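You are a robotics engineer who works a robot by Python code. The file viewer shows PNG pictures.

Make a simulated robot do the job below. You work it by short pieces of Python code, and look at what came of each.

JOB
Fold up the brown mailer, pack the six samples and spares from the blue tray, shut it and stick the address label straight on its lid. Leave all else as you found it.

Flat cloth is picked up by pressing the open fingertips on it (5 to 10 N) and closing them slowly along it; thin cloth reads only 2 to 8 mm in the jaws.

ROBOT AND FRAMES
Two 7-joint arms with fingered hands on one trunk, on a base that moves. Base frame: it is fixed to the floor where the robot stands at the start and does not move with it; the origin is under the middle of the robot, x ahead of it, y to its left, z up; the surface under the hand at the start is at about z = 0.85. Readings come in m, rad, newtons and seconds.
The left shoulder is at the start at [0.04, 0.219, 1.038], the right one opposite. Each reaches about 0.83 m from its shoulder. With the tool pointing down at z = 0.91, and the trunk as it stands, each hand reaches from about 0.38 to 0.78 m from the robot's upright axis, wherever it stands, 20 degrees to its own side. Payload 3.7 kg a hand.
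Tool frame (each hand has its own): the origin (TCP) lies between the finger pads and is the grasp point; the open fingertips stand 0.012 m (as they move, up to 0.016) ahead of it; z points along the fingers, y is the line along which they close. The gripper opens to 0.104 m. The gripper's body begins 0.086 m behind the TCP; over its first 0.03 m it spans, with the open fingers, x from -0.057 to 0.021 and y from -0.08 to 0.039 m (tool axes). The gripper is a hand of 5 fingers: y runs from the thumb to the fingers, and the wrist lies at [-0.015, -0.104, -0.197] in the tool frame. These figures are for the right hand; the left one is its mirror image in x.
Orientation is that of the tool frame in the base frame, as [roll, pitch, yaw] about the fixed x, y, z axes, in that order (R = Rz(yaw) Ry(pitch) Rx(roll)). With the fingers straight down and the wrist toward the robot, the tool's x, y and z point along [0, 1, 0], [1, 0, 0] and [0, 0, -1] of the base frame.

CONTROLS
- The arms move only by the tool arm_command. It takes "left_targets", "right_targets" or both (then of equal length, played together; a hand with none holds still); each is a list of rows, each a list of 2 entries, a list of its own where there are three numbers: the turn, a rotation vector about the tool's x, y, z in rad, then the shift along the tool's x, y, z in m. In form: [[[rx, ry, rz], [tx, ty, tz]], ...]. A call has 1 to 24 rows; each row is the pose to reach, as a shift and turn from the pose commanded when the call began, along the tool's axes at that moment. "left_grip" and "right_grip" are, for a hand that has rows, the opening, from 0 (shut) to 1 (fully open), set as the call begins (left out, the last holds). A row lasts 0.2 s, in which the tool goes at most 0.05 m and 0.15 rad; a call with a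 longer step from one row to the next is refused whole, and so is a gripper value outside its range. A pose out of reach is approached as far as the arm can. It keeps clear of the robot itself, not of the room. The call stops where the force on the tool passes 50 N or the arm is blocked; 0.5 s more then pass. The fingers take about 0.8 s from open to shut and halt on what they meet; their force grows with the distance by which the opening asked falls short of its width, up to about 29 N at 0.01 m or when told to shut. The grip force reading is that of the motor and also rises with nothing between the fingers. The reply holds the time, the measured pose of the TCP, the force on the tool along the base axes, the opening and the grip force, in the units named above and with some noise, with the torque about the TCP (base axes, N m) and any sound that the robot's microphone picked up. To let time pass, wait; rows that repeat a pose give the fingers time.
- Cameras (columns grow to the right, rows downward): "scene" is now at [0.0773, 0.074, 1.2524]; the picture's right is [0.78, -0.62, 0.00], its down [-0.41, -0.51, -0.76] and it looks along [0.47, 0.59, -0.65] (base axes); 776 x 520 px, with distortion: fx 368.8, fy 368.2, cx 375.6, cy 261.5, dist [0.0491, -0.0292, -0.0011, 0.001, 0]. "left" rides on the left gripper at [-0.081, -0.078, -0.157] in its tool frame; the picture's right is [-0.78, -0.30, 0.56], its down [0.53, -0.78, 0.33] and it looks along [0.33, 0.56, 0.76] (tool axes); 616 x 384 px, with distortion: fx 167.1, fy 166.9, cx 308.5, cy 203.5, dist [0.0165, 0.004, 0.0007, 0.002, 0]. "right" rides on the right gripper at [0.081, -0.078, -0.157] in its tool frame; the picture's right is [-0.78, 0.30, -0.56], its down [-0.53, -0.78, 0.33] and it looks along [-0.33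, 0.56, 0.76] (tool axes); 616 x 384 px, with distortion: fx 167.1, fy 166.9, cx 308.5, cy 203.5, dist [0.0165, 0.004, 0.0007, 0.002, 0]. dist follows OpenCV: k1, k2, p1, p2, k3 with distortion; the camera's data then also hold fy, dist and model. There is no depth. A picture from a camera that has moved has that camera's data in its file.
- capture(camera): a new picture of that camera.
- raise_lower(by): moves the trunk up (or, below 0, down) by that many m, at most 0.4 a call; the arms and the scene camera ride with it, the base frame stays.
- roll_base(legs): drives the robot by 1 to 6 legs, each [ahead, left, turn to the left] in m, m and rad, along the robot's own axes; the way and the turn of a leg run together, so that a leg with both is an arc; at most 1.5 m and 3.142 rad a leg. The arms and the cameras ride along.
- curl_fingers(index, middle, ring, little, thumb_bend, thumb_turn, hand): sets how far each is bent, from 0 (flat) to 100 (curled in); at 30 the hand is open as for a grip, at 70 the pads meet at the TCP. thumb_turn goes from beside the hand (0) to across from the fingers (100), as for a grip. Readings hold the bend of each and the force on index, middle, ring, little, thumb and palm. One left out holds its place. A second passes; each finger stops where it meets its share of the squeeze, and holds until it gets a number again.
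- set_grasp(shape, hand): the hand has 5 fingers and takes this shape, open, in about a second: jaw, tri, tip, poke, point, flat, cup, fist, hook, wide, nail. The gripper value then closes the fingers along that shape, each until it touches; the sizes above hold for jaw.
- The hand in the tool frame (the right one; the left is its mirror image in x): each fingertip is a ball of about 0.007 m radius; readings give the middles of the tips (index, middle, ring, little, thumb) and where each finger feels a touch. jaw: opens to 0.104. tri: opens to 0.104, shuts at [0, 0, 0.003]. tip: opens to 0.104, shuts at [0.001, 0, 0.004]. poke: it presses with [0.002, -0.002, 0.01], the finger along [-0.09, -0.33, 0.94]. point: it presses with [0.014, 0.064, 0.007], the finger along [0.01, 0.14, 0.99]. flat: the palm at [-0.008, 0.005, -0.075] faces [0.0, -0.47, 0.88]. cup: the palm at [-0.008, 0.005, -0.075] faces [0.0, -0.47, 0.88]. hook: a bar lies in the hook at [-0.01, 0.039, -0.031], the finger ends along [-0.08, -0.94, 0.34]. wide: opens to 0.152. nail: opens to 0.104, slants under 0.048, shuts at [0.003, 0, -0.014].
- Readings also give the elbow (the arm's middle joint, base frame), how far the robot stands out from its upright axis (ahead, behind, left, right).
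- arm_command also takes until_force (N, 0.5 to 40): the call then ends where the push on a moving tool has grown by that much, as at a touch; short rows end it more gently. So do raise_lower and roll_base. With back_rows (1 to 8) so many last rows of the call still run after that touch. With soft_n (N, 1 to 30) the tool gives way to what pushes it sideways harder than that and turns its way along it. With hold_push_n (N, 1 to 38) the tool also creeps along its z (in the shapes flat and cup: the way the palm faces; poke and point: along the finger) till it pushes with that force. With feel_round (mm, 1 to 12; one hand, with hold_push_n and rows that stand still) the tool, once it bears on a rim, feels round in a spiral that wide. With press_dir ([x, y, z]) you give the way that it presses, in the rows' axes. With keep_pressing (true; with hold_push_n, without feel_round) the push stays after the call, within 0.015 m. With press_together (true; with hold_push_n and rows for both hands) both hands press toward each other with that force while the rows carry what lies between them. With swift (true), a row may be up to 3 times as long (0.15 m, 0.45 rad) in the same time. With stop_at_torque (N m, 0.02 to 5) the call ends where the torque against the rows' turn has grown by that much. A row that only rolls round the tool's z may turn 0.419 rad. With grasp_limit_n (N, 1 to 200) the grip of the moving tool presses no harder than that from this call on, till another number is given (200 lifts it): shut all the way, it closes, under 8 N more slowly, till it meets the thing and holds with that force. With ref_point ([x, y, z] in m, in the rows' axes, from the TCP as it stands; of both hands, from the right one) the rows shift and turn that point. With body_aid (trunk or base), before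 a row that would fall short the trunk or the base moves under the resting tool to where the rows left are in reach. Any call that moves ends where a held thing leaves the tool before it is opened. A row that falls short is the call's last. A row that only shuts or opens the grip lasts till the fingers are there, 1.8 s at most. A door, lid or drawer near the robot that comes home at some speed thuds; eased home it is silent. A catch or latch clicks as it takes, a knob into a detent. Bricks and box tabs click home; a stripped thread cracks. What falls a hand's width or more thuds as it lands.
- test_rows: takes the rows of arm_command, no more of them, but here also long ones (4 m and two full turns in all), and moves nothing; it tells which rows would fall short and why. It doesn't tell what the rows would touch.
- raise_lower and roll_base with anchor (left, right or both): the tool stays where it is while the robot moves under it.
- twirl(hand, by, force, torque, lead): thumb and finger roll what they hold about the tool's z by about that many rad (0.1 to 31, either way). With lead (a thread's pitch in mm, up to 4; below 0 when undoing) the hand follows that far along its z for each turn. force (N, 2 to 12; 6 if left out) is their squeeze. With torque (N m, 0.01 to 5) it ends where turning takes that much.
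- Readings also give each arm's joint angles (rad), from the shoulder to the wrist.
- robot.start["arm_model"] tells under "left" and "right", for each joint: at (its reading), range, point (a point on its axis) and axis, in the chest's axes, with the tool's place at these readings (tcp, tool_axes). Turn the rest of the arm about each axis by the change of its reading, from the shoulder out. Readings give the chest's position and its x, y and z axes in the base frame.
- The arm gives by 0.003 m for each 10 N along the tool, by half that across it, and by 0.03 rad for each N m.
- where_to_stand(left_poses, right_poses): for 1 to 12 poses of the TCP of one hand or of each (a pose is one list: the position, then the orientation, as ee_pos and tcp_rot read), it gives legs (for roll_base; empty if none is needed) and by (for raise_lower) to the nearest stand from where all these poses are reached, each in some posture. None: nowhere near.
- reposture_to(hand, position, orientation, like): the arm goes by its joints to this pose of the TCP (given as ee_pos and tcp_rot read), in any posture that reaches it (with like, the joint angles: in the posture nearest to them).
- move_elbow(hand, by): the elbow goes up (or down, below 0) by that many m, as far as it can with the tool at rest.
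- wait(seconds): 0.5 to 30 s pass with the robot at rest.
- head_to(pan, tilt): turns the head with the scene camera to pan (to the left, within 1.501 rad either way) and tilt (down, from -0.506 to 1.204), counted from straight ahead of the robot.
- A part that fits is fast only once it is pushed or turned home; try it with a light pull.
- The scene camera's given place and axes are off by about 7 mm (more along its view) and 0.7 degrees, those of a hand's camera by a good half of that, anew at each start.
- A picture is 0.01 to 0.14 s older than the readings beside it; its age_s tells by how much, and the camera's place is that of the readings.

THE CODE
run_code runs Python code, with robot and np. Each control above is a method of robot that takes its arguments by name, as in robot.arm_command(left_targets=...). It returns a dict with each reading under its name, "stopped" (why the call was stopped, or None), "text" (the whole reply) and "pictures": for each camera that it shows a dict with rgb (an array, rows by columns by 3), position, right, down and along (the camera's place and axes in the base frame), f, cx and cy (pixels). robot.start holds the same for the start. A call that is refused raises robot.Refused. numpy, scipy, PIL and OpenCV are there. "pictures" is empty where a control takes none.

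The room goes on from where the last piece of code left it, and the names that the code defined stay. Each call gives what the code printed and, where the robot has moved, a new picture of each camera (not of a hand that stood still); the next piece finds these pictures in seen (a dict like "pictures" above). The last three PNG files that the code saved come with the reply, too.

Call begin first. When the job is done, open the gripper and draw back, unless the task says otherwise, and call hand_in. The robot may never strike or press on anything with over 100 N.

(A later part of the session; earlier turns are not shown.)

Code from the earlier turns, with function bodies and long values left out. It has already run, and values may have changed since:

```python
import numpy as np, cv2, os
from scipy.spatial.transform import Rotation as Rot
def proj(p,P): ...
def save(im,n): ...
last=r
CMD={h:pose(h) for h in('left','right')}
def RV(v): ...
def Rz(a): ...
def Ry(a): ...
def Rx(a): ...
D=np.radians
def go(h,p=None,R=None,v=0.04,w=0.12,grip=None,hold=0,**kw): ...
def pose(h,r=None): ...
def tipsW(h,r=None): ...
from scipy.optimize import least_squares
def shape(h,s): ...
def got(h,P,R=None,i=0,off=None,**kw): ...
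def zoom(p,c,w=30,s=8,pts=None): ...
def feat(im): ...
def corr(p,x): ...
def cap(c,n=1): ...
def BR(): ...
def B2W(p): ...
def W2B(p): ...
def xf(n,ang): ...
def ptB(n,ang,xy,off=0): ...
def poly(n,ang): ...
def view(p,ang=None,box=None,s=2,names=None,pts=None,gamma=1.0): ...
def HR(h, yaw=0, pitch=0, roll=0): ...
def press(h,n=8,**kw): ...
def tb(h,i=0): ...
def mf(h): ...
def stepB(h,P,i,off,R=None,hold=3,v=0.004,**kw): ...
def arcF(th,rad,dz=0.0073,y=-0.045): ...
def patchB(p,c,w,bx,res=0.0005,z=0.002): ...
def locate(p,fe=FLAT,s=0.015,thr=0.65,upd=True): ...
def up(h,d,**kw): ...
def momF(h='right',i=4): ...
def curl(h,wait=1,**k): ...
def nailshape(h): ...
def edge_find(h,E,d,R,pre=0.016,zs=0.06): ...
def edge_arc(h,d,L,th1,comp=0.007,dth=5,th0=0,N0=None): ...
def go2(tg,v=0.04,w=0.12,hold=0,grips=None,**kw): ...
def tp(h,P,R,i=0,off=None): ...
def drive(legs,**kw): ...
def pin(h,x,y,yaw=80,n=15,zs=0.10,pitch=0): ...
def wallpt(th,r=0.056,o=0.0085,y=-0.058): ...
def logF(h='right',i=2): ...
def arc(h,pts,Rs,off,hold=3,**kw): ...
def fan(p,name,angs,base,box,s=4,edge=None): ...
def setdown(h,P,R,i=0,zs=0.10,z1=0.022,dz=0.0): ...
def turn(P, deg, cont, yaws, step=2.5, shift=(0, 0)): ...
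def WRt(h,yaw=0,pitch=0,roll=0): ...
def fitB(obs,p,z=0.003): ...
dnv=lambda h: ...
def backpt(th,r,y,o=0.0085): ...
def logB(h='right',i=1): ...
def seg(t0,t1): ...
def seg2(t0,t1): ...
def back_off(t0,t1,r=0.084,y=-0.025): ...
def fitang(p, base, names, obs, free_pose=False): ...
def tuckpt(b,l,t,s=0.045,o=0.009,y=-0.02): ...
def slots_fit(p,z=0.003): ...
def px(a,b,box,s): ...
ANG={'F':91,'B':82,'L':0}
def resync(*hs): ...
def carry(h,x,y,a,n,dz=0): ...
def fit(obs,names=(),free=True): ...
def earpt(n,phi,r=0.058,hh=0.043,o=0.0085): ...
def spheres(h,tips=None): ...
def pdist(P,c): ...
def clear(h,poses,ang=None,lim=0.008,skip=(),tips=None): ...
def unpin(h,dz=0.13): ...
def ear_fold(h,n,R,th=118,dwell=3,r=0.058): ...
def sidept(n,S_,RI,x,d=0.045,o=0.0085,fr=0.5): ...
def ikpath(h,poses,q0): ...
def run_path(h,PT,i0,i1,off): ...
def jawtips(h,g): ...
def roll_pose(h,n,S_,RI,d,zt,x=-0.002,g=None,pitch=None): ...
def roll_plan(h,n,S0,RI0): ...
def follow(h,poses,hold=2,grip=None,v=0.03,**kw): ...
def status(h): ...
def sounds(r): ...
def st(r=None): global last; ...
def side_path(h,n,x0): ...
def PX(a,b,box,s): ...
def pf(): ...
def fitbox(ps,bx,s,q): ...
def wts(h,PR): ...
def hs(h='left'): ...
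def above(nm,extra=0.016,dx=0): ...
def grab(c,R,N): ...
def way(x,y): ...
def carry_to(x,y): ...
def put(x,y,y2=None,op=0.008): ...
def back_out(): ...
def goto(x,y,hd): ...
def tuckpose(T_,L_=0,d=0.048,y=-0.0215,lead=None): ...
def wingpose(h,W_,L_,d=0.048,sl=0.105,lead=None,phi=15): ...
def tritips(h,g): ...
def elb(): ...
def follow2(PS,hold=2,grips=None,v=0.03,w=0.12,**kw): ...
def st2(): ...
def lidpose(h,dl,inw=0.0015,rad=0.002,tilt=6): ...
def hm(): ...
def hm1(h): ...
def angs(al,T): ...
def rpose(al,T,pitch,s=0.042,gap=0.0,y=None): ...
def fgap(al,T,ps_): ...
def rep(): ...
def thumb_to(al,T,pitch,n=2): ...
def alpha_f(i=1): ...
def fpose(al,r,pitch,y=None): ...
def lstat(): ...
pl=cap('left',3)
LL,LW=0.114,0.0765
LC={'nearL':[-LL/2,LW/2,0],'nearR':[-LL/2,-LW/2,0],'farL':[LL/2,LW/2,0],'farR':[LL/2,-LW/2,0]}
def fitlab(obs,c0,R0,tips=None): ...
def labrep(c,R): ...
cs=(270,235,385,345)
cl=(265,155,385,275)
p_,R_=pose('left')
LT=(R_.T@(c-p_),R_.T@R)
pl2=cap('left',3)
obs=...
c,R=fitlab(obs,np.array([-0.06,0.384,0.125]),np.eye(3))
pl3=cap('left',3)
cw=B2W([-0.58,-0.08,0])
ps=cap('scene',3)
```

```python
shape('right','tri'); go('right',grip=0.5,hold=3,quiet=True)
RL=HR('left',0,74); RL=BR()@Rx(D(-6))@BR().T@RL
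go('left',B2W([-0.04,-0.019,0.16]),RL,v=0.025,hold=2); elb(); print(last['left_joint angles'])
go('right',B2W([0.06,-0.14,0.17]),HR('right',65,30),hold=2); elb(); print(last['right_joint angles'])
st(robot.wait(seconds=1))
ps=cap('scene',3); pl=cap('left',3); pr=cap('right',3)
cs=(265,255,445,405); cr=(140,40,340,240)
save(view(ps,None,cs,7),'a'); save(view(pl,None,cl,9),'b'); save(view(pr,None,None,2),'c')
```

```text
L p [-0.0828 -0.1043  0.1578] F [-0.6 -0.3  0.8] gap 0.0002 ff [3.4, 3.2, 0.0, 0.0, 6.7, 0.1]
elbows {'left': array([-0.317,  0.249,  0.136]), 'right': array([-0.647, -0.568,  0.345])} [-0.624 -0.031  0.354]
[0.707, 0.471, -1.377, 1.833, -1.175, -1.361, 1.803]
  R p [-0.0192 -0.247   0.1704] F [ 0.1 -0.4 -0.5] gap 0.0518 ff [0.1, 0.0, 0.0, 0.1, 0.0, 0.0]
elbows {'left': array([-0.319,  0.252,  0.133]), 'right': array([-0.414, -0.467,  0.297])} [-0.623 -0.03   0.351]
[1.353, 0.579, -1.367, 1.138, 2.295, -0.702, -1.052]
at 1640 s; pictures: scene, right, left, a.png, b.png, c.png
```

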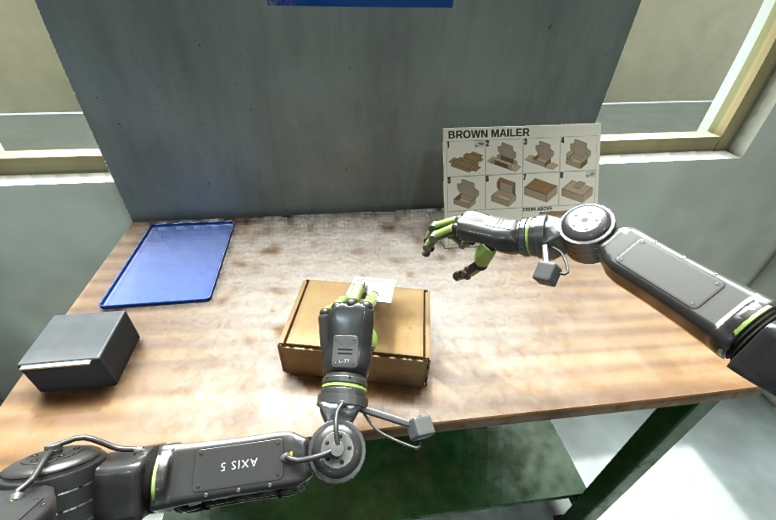

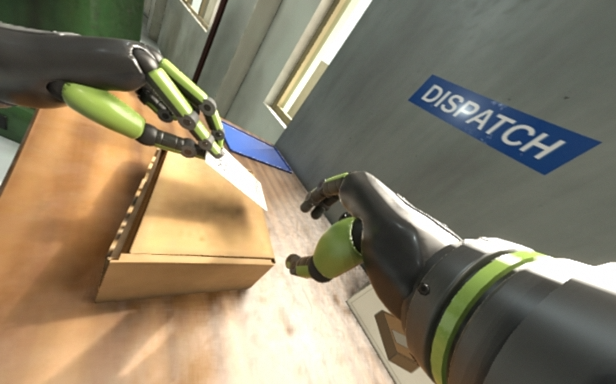

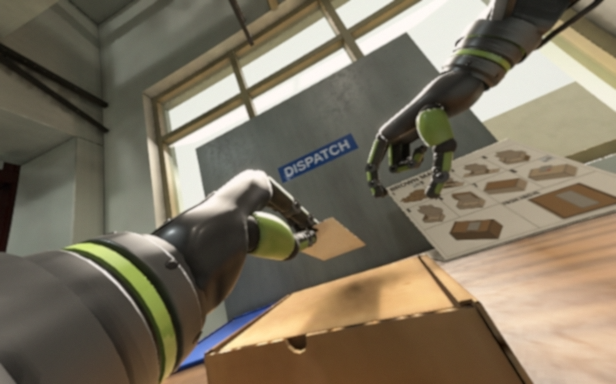

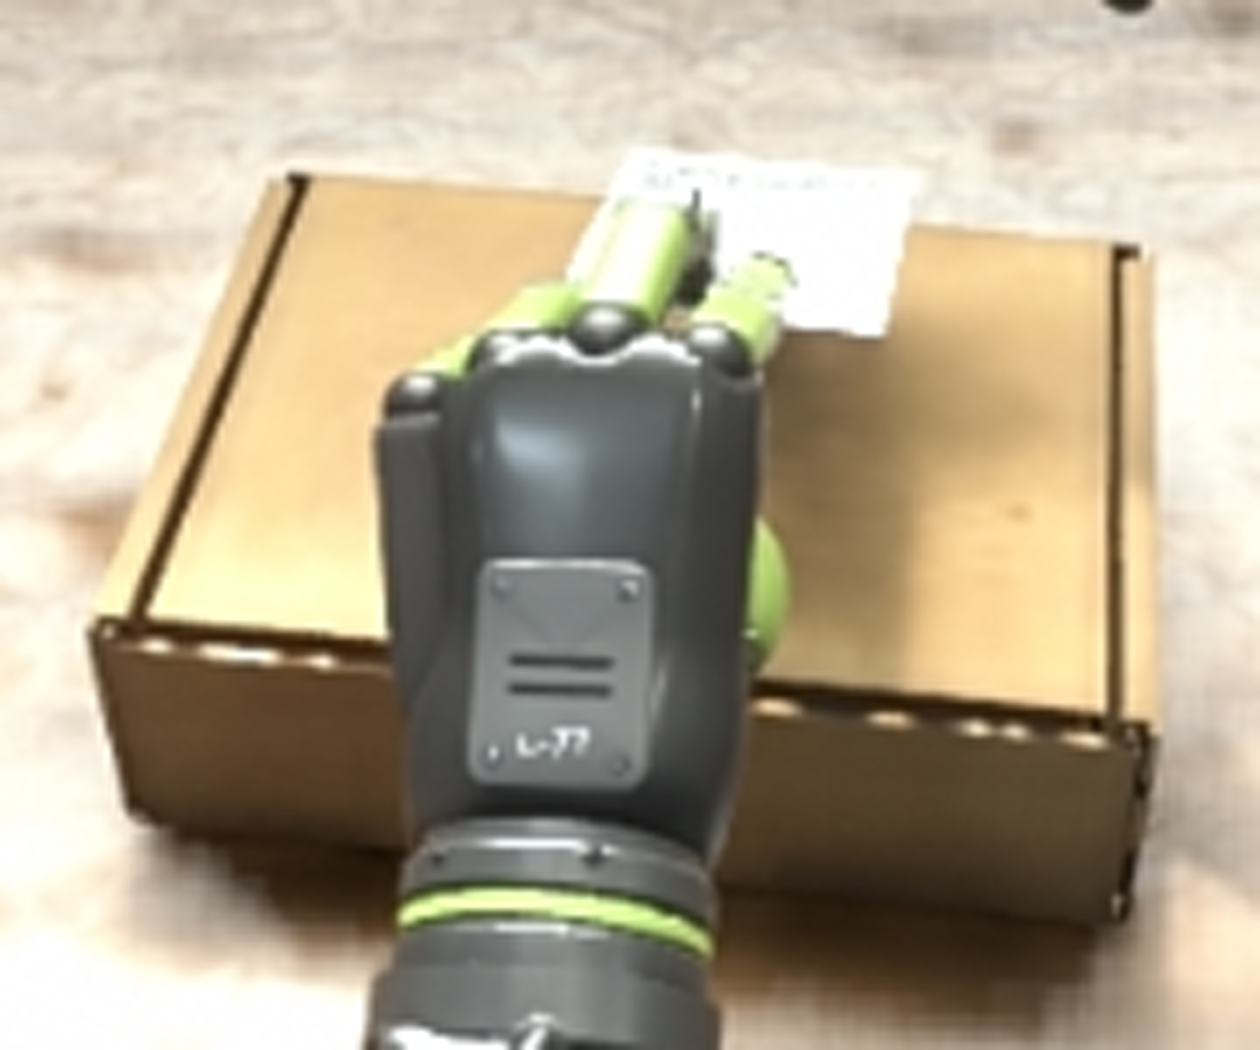

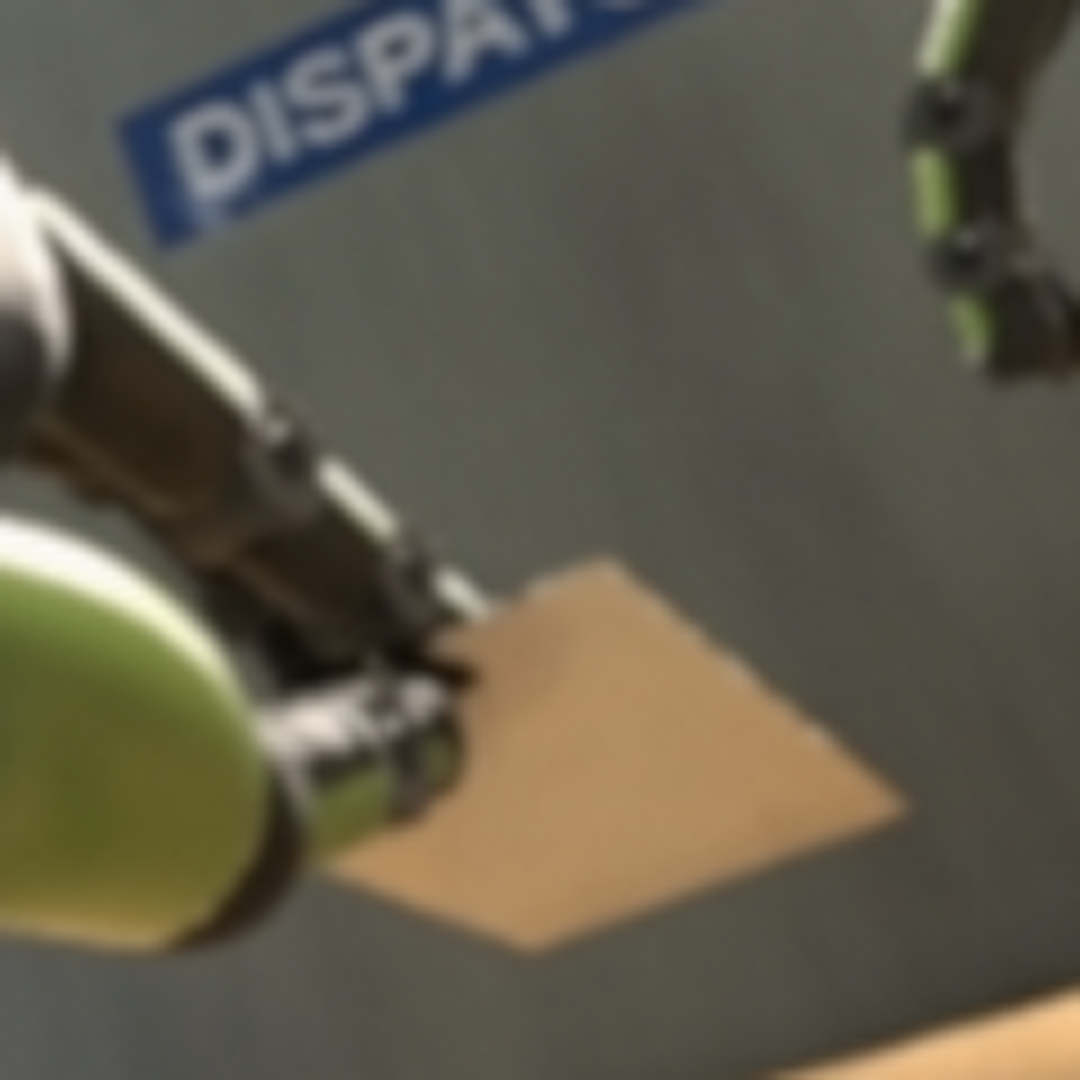

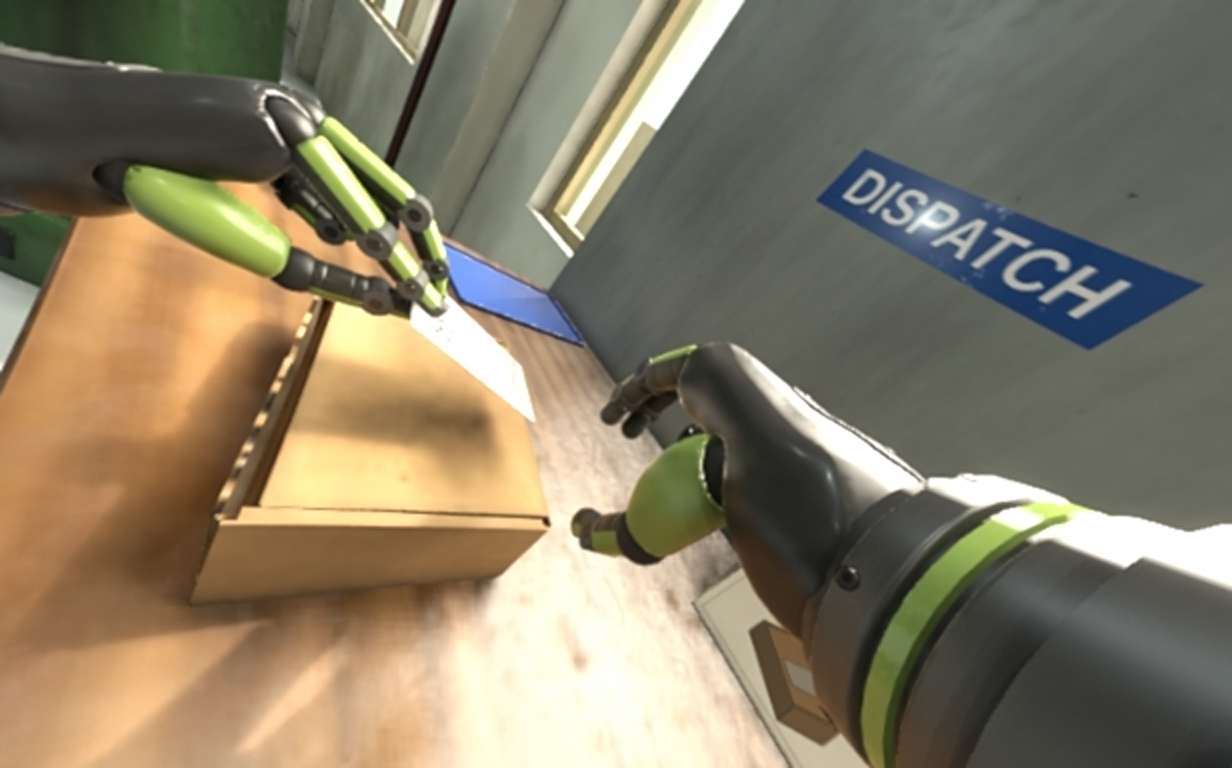

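```python
f2=(0,0,616,384)
obsB=[(ps,'F',(-0.082,0.1225),PX(135,818,cs,7)),(ps,'F',(-0.082,-0.1225),PX(1115,920,cs,7)),
(ps,'F',(-0.158,0.1225),PX(98,640,cs,7)),(ps,'F',(-0.158,-0.1225),PX(1145,745,cs,7)),
(ps,'L',(0.316,0.114),PX(147,612,cs,7)),(ps,'L',(0.316,-0.114),PX(1106,708,cs,7)),(ps,'L',(0.157,0.114),PX(310,175,cs,7)),(ps,'L',(0.157,-0.114),PX(1112,243,cs,7)),
(pr,'L',(0.316,-0.114),PX(259,505,f2,2)),(pr,'L',(0.157,-0.114),PX(547,517,f2,2)),(pr,'Sr',(-0.082,-0.1245),PX(194,604,f2,2)),(pr,'Sr',(0.082,-0.1245),PX(497,577,f2,2))]
fit(obsB,['F','B','L']); print('alpha',180-ANG['B']-ANG['L'])
obs=[(ps,'nearR',PX(886,338,cs,7)),(ps,'farR',PX(925,170,cs,7)),(ps,'farL',PX(636,145,cs,7)),
(pl,'nearR',PX(605,552,cl,9)),(pl,'farR',PX(917,808,cl,9)),(pl,'farL',PX(532,958,cl,9)),
(pr,'nearR',PX(409,321,f2,2)),(pr,'farR',PX(535,422,f2,2)),(pr,'farL',PX(522,368,f2,2))]
c,R=fitlab(obs,B2W([0.0,-0.019,0.14]),BR()@Ry(D(20))); labrep(c,R)
p_,R_=pose('left'); LT=(R_.T@(c-p_),R_.T@R); print('tips in label',((tipsW('left')-c)@R)[[0,1,4]].round(4))
c2_,R2_=fitlab(obs[:6],c,R); labrep(c2_,R2_)
c2_,R2_=fitlab(obs[:3]+obs[6:],c,R); labrep(c2_,R2_)
```

```text
pose -0.0420 -0.0956 -13.99 {'F': 86.8, 'B': 88.0, 'L': 93.3} [ 2.2  0.4 -0.5  0.4  0.8  0.2 -0.3  0.1  1.4  0.8 -0.2  0.6  1.4  0.6 -0.2  0.7  0.2 -1.   0.9 -0.9 -0.6 -1.   1.3 -0.9]
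alpha -1.323339753539841
res [ 0.2 -0.3 -0.6  0.7  0.2  0.9  0.7  1.   0.5  0.1  0.8 -0.3  0.1 -1.2  1.1 -0.  -0.1 -1.4]
B centre [ 0.0067 -0.0201  0.14  ] roll,pitch,yaw [-1.2 21.8 -1.4] {'nearL': [-0.0456, 0.0194, 0.1604], 'nearR': [-0.0469, -0.057, 0.1619], 'farL': [0.0603, 0.0168, 0.1181], 'farR': [0.0589, -0.0597, 0.1196]}
tips in label [[-0.0449 -0.0081  0.0066]
 [-0.0461  0.0094  0.0063]
 [-0.0452  0.0004 -0.0049]]
res [ 0.1 -0.5 -0.8  0.4  0.   0.7  0.1  0.3 -0.  -0.4  0.4 -0.7]
B centre [ 0.0062 -0.0199  0.1408] roll,pitch,yaw [-1.3 21.7 -1.4] {'nearL': [-0.0462, 0.0197, 0.1611], 'nearR': [-0.0474, -0.0568, 0.1627], 'farL': [0.0597, 0.0171, 0.119], 'farR': [0.0585, -0.0594, 0.1206]}
res [-0.1  0.2 -0.5  0.8  0.4  0.8 -0.  -0.2  1.2  0.5  0.4 -0.8]
B centre [ 0.0075 -0.02    0.1389] roll,pitch,yaw [-1.  21.4 -1.8] {'nearL': [-0.0446, 0.0199, 0.1591], 'nearR': [-0.0465, -0.0565, 0.1604], 'farL': [0.0615, 0.0165, 0.1174], 'farR': [0.0595, -0.0599, 0.1187]}
at 1640 s; pictures: none, as the robot has not moved
```

```python
ZL=0.0775; XF=0.061; YC=-0.019
def lab_pose(tilt,dz=0.0,dx=0,dy=0,yaw=0,roll=0):
    R=BR()@Rz(D(yaw))@Ry(D(tilt))@Rx(D(roll)); c=B2W([XF+dx,YC+dy,ZL+0.0005+dz])-R[:,0]*LL/2
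    Rt=R@LT[1].T; return (c-Rt@LT[0],Rt)
for t in (22,19,16): print(t,W2B(lab_pose(t)[0]),end=' '); clear('left',[lab_pose(t)],ANG,lim=0.02)
shape('right','poke'); print(last['right_fingertips'])
resync('left','right')
go('left',*lab_pose(21,0.004),v=0.006,hold=3)
RP=HR('right',70,25)
got('right',B2W([0.05,-0.075,0.135]),RP,0,v=0.02,hold=2); st2()
st(robot.wait(seconds=1))
ps=cap('scene',3); pl=cap('left',3); pr=cap('right',3)
p_,R_=pose('left'); c=p_+R_@LT[0]; R=R_@LT[1]; labrep(c,R)
LPts=np.array([c+R@np.array(v) for v in LC.values()])
cr=(130,110,330,310)
save(view(ps,None,cs,7,pts=LPts),'a'); save(view(pl,None,cl,9,pts=LPts),'b'); save(view(pr,None,cr,6,pts=LPts),'c')
```

```text
22 [-0.0368 -0.0187  0.1184] clear left {}
19 [-0.0388 -0.0187  0.1133] clear left {'F/thumb': (0.0133, 0)}
16 [-0.0405 -0.0187  0.108 ] clear left {'F/thumb': (0.0058, 0), 'L/thumb': (0.0151, 0), 'T/thumb': (0.0151, 0), 'L/thumbtip': (0.0193, 0)}
[[0.0016, 0.0063, 0.0058], [-0.0092, -0.004, -0.0421], [-0.0252, -0.0078, -0.0513], [-0.0397, -0.0093, -0.0551], [0.0102, 0.0001, -0.0389]]
  L p [-0.0849 -0.1037  0.1199] F [-0.8  0.1  0. ] gap 0.0002 ff [3.4, 3.1, 0.0, 0.0, 6.6, 0.1]
  R p [-0.009  -0.1824  0.1375] F [ 0.3 -0.1  0.9] gap 0.0002 ff [0.1, 0.0, 0.0, 0.0, 0.0, 0.1]
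L idx [-0.034 -0.027  0.124] th [-0.038 -0.018  0.114] F [-0.   0.2  0.1] [3.4, 3.1, 0.0, 0.0, 6.6, 0.1] g 0.0002
R idx [ 0.051 -0.075  0.135] th [ 0.04  -0.093  0.173] F [-0.   0.1 -0.1] [0.1, 0.0, 0.0, 0.0, 0.0, 0.1] g 0.0002

B centre [ 0.0058 -0.0181  0.1017] roll,pitch,yaw [ 0.1 21.2  0.1] {'nearL': [-0.0474, 0.02, 0.1223], 'nearR': [-0.0473, -0.0565, 0.1222], 'farL': [0.0589, 0.0202, 0.0811], 'farR': [0.059, -0.0563, 0.081]}
at 1647 s; pictures: scene, right, left, a.png, b.png, c.png
```

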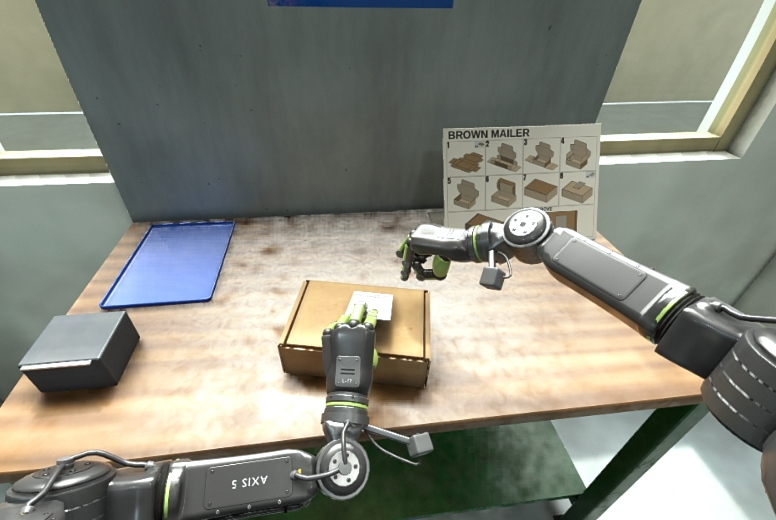

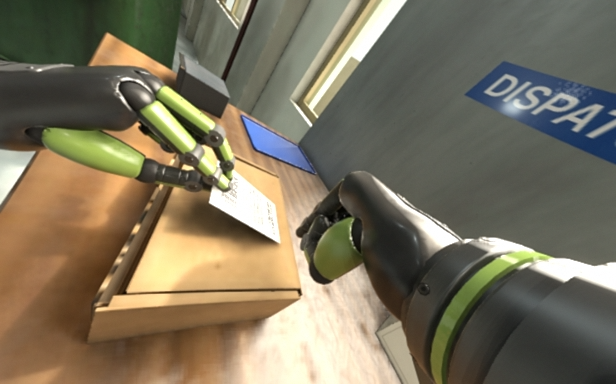

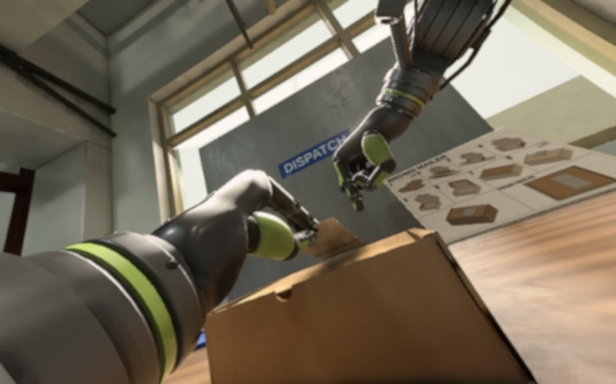

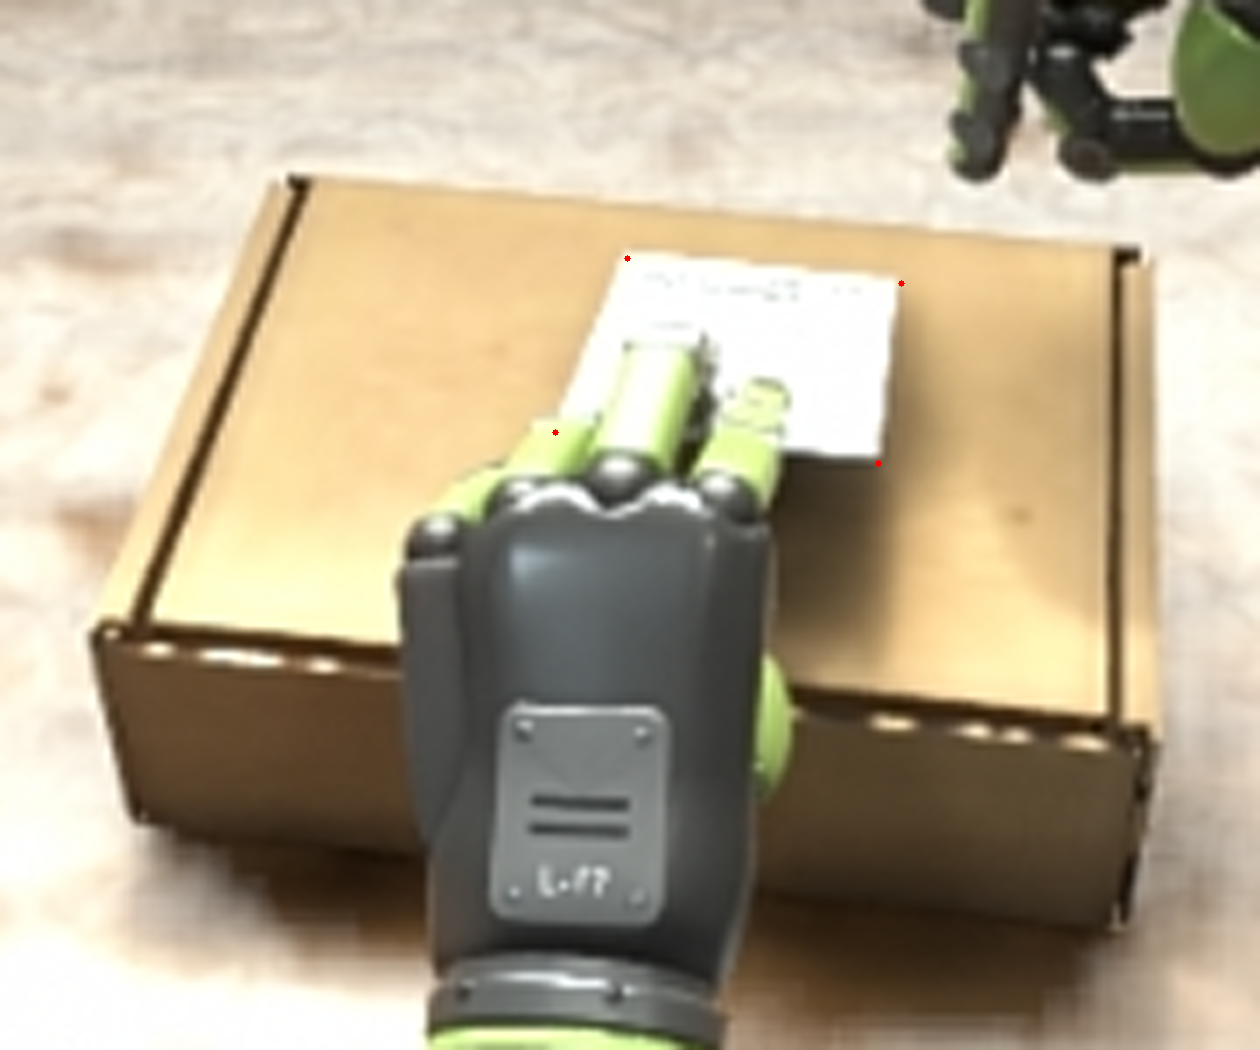

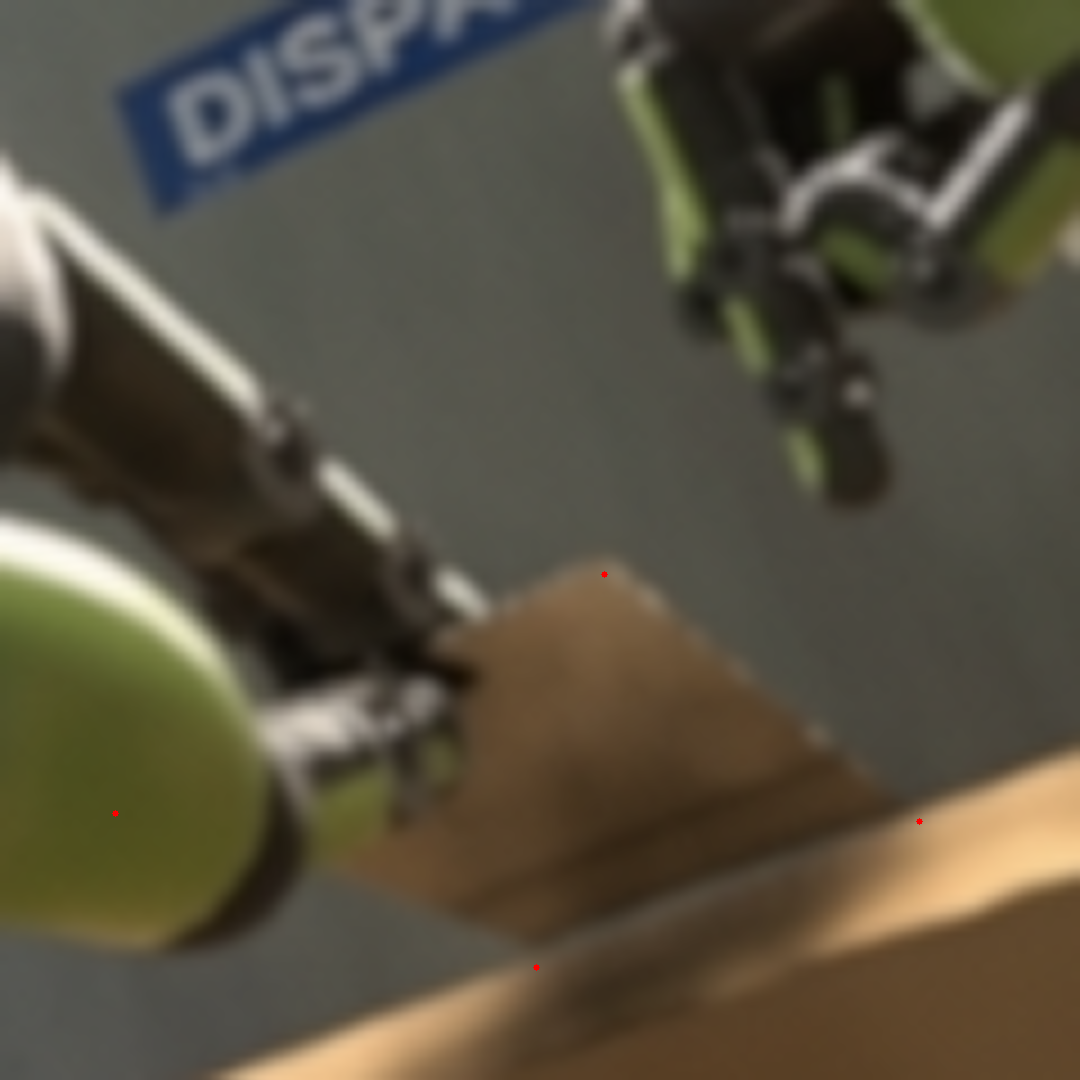

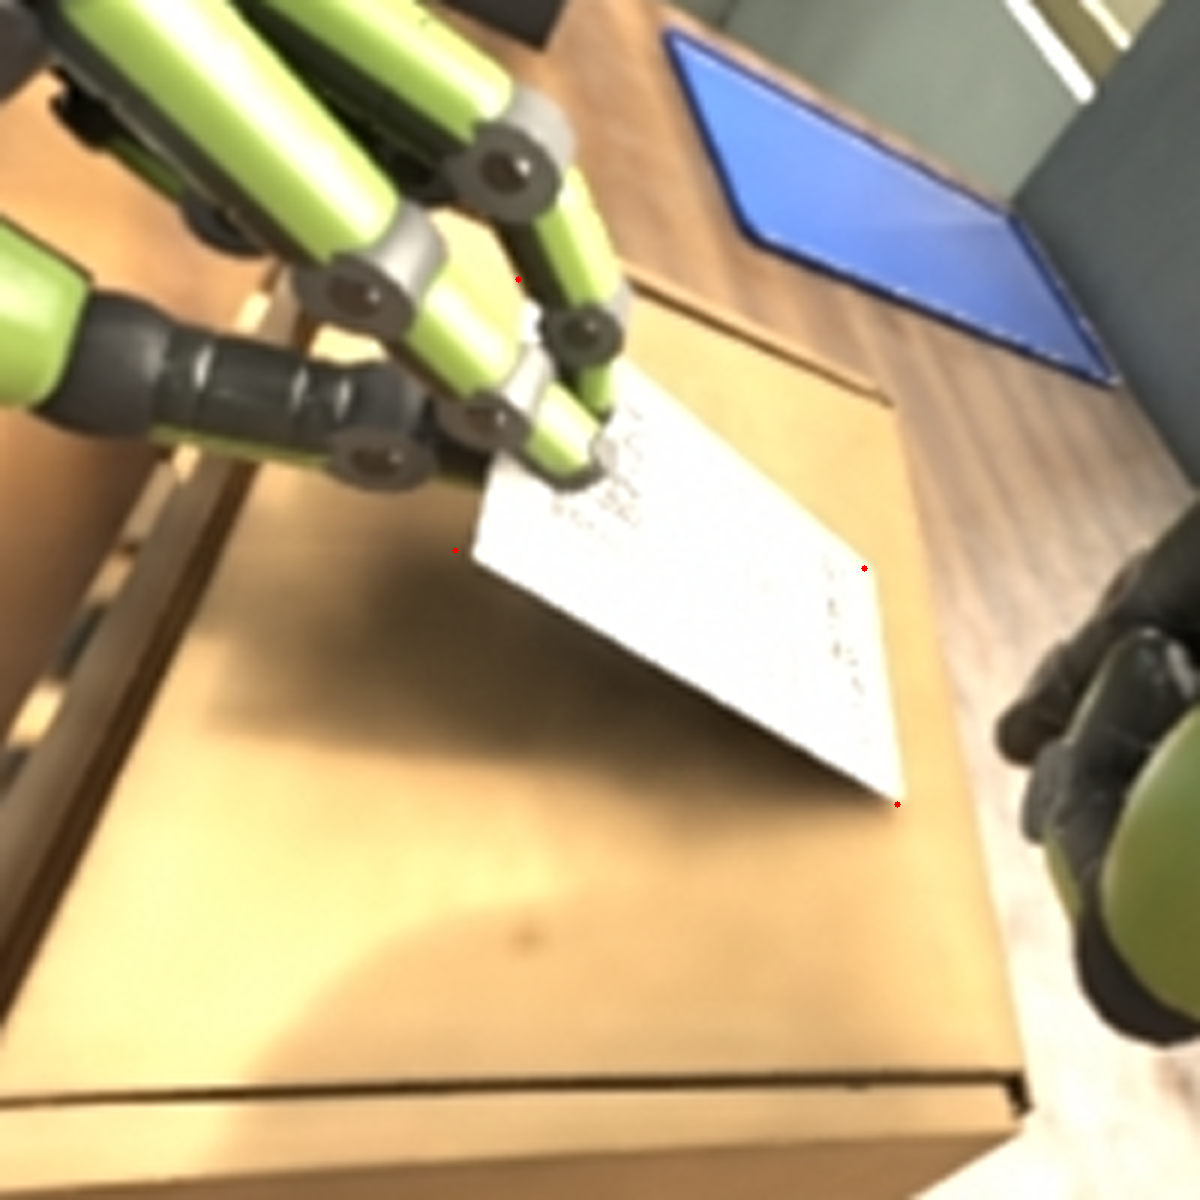

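```python
go('left',CMD['left'][0]+BR()@[-0.001,0,-0.0105],v=0.002,hold=3); lstat()
tip=np.array([0.049,YC,ZL+0.001+0.014*np.tan(D(17))+0.0075])
got('right',B2W(tip+[0,0,0.02]),RP,0,v=0.015,hold=2,quiet=True)
resync('right')
got('right',B2W(tip+[0,0,0.005]),RP,0,v=0.004,hold=3,quiet=True); st2()
ps=cap('scene',3); pl=cap('left',3); pr=cap('right',3)
cr=(100,60,340,300)
save(view(ps,None,cs,7),'a'); save(view(pl,None,cl,9),'b'); save(view(pr,None,cr,5),'c')
```

```text
L p [-0.0851 -0.1034  0.1101] F [ 0.1 -0.1 -0.3] gap 0.0002 ff [4.4, 2.9, 0.1, 0.1, 7.2, 0.0]
[-0.0851 -0.1034  0.1101] F [ 0.2 -0.1  0.3] [4.4, 2.9, 0.1, 0.1, 7.2, 0.0] 0.0002 tq [-0.   -0.01  0.06] 
L idx [-0.036 -0.026  0.112] th [-0.039 -0.017  0.103] F [-0.3 -0.   0.4] [4.2, 2.6, 0.0, 0.0, 6.8, 0.1] g 0.0002
R idx [ 0.05  -0.02   0.094] th [ 0.039 -0.039  0.132] F [-0.  -0.4 -0.1] [0.0, 0.0, 0.1, 0.0, 0.0, 0.0] g 0.0002
at 1654 s; pictures: scene, right, left, a.png, b.png, c.png
```

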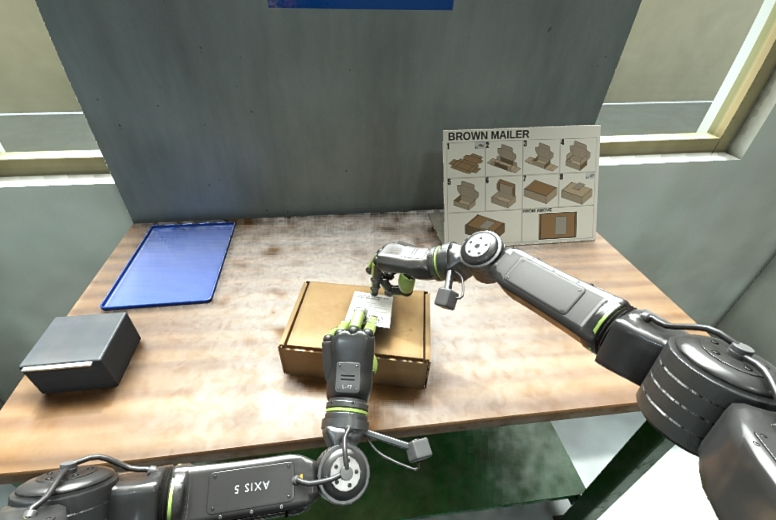

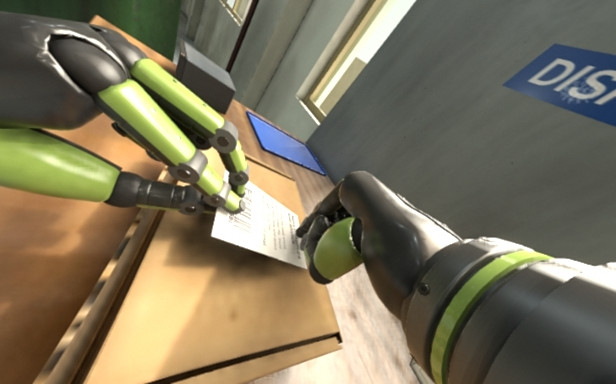

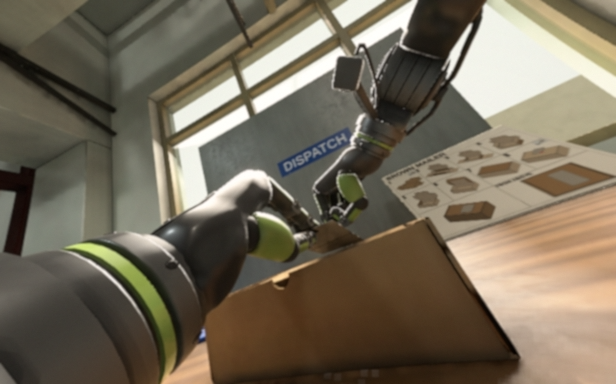

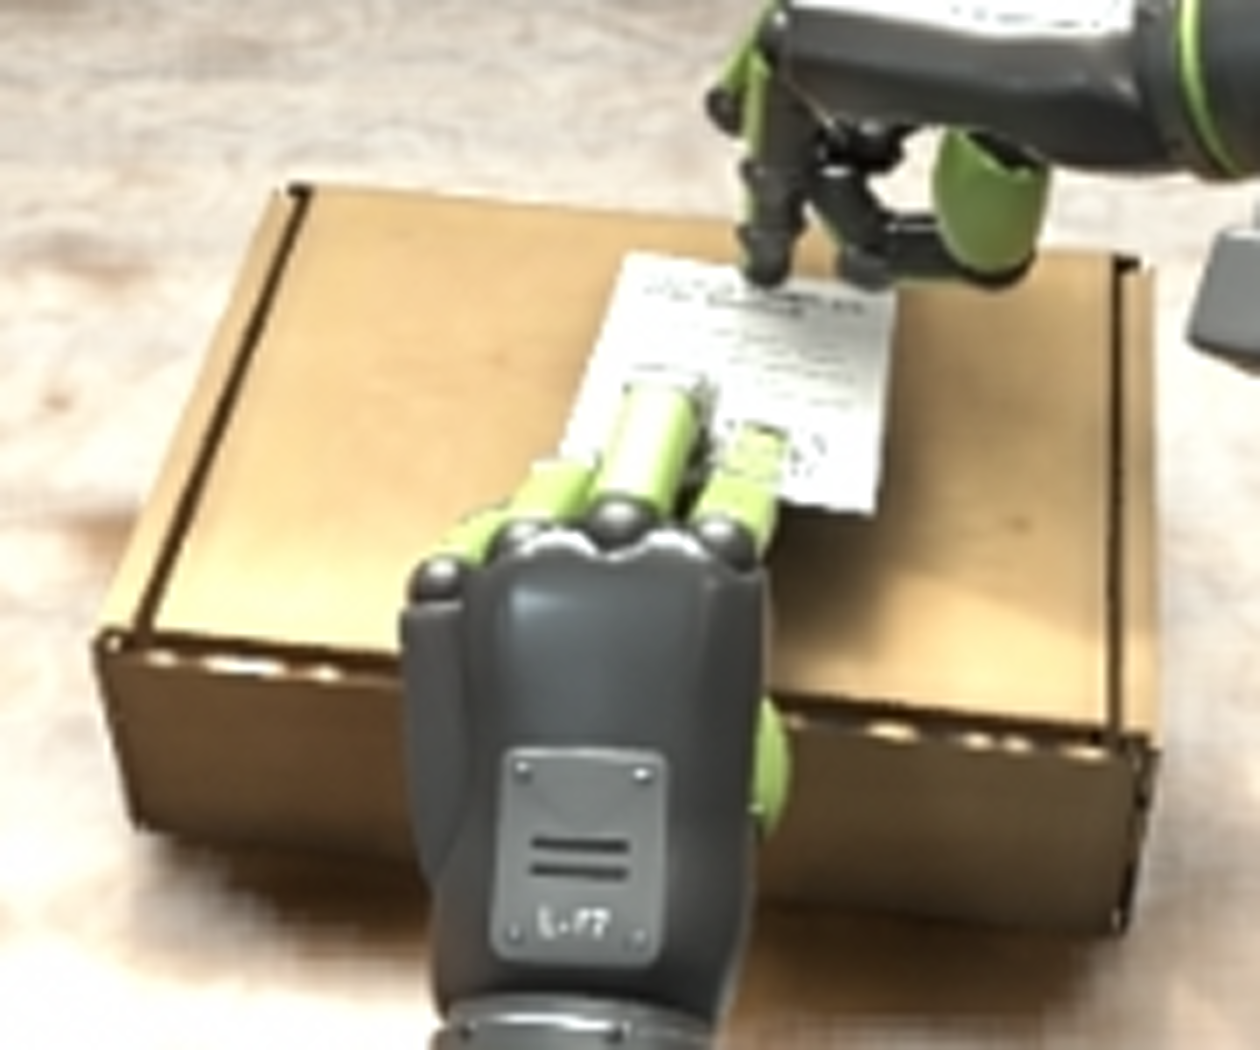

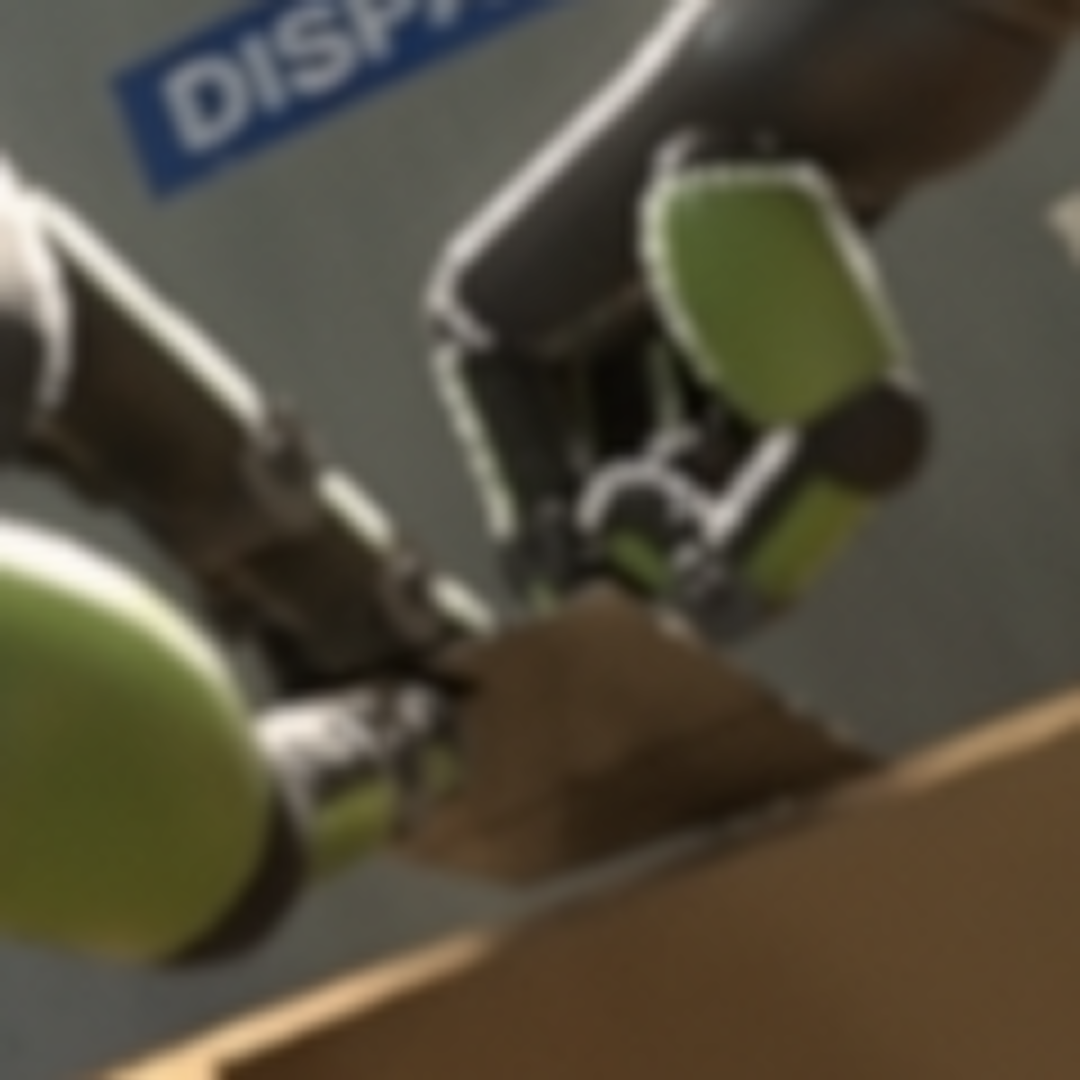

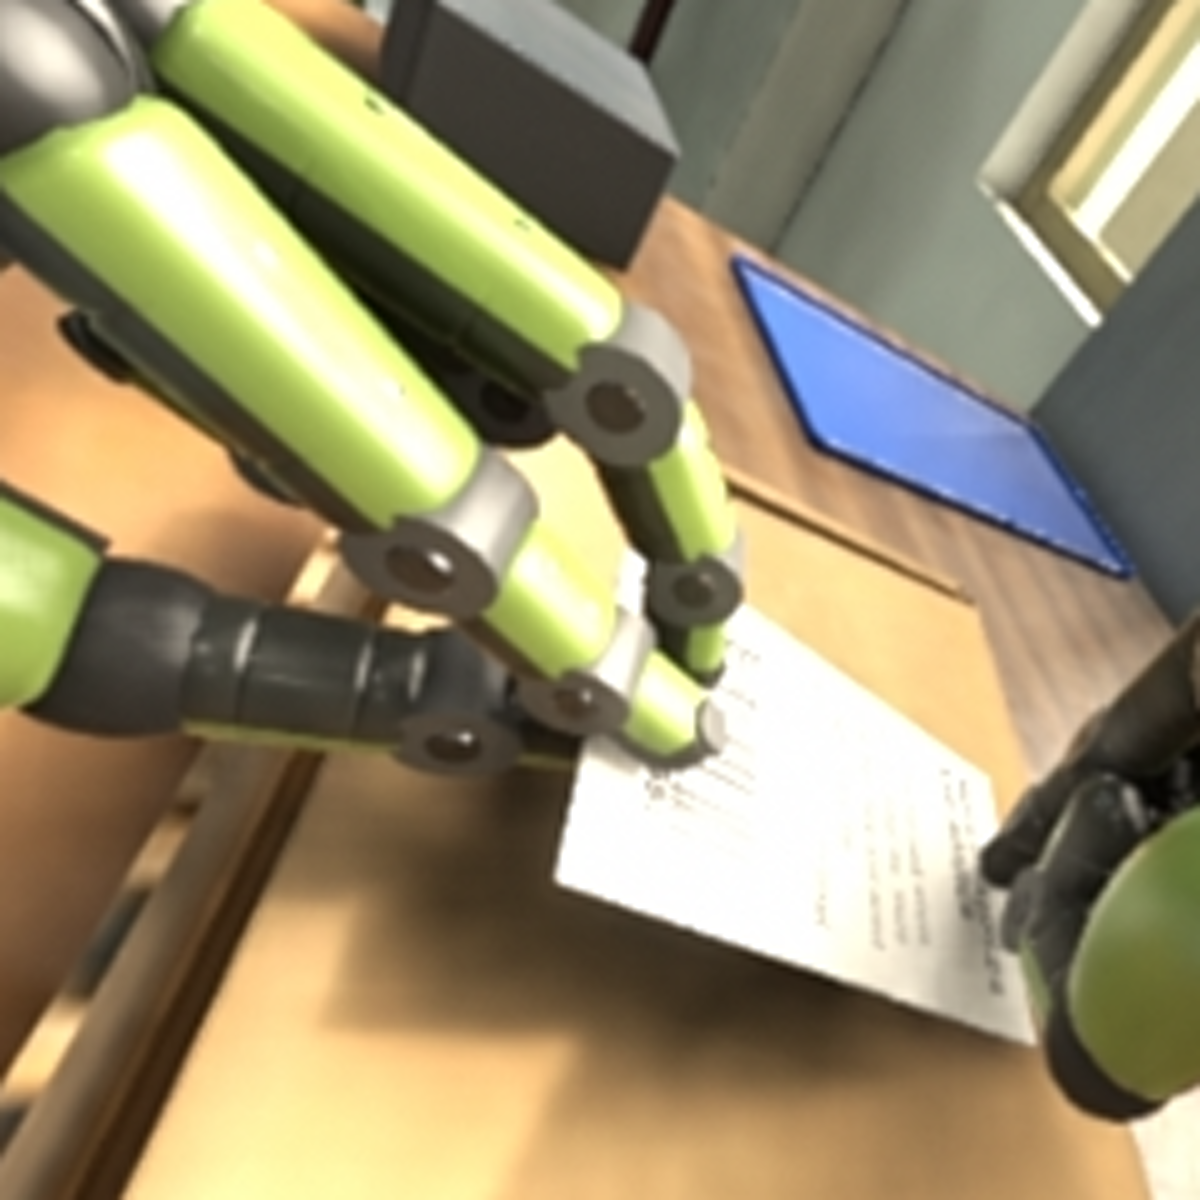

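```python
dn=(CMD['right'][1].T@np.array([0,0,-1.0])).tolist()
got('right',B2W(tip+[0,0,0.001]),RP,0,v=0.002,hold=2,quiet=True); st2()
press('right',2.5,press_dir=dn); st(robot.wait(seconds=1.5)); st2()
ps=cap('scene',3); pl=cap('left',3); pr=cap('right',3)
save(view(ps,None,cs,7),'a'); save(view(pr,None,cr,5),'c')
```

```text
L idx [-0.037 -0.026  0.112] th [-0.039 -0.017  0.103] F [ 0.3 -0.1  0.1] [4.3, 2.4, 0.0, 0.0, 6.7, 0.0] g 0.0002
R idx [ 0.05  -0.02   0.091] th [ 0.039 -0.038  0.129] F [-0.3  0.1 -0. ] [0.2, 0.0, 0.1, 0.0, 0.1, 0.0] g 0.0002

  R p [ 0.0033 -0.1282  0.0899] F [0.5 0.1 2.9] gap 0.0002 ff [2.4, 0.0, 0.0, 0.1, 0.0, 0.0]
L idx [-0.035 -0.026  0.113] th [-0.039 -0.017  0.103] F [-0.2  0.1 -0.1] [4.6, 2.1, 0.0, 0.0, 6.7, 0.0] g 0.0002
R idx [ 0.051 -0.017  0.088] th [ 0.039 -0.038  0.125] F [ 0.2 -0.4  2.5] [2.5, 0.1, 0.0, 0.1, 0.0, 0.0] g 0.0002
at 1658 s; pictures: scene, right, a.png, c.png
```

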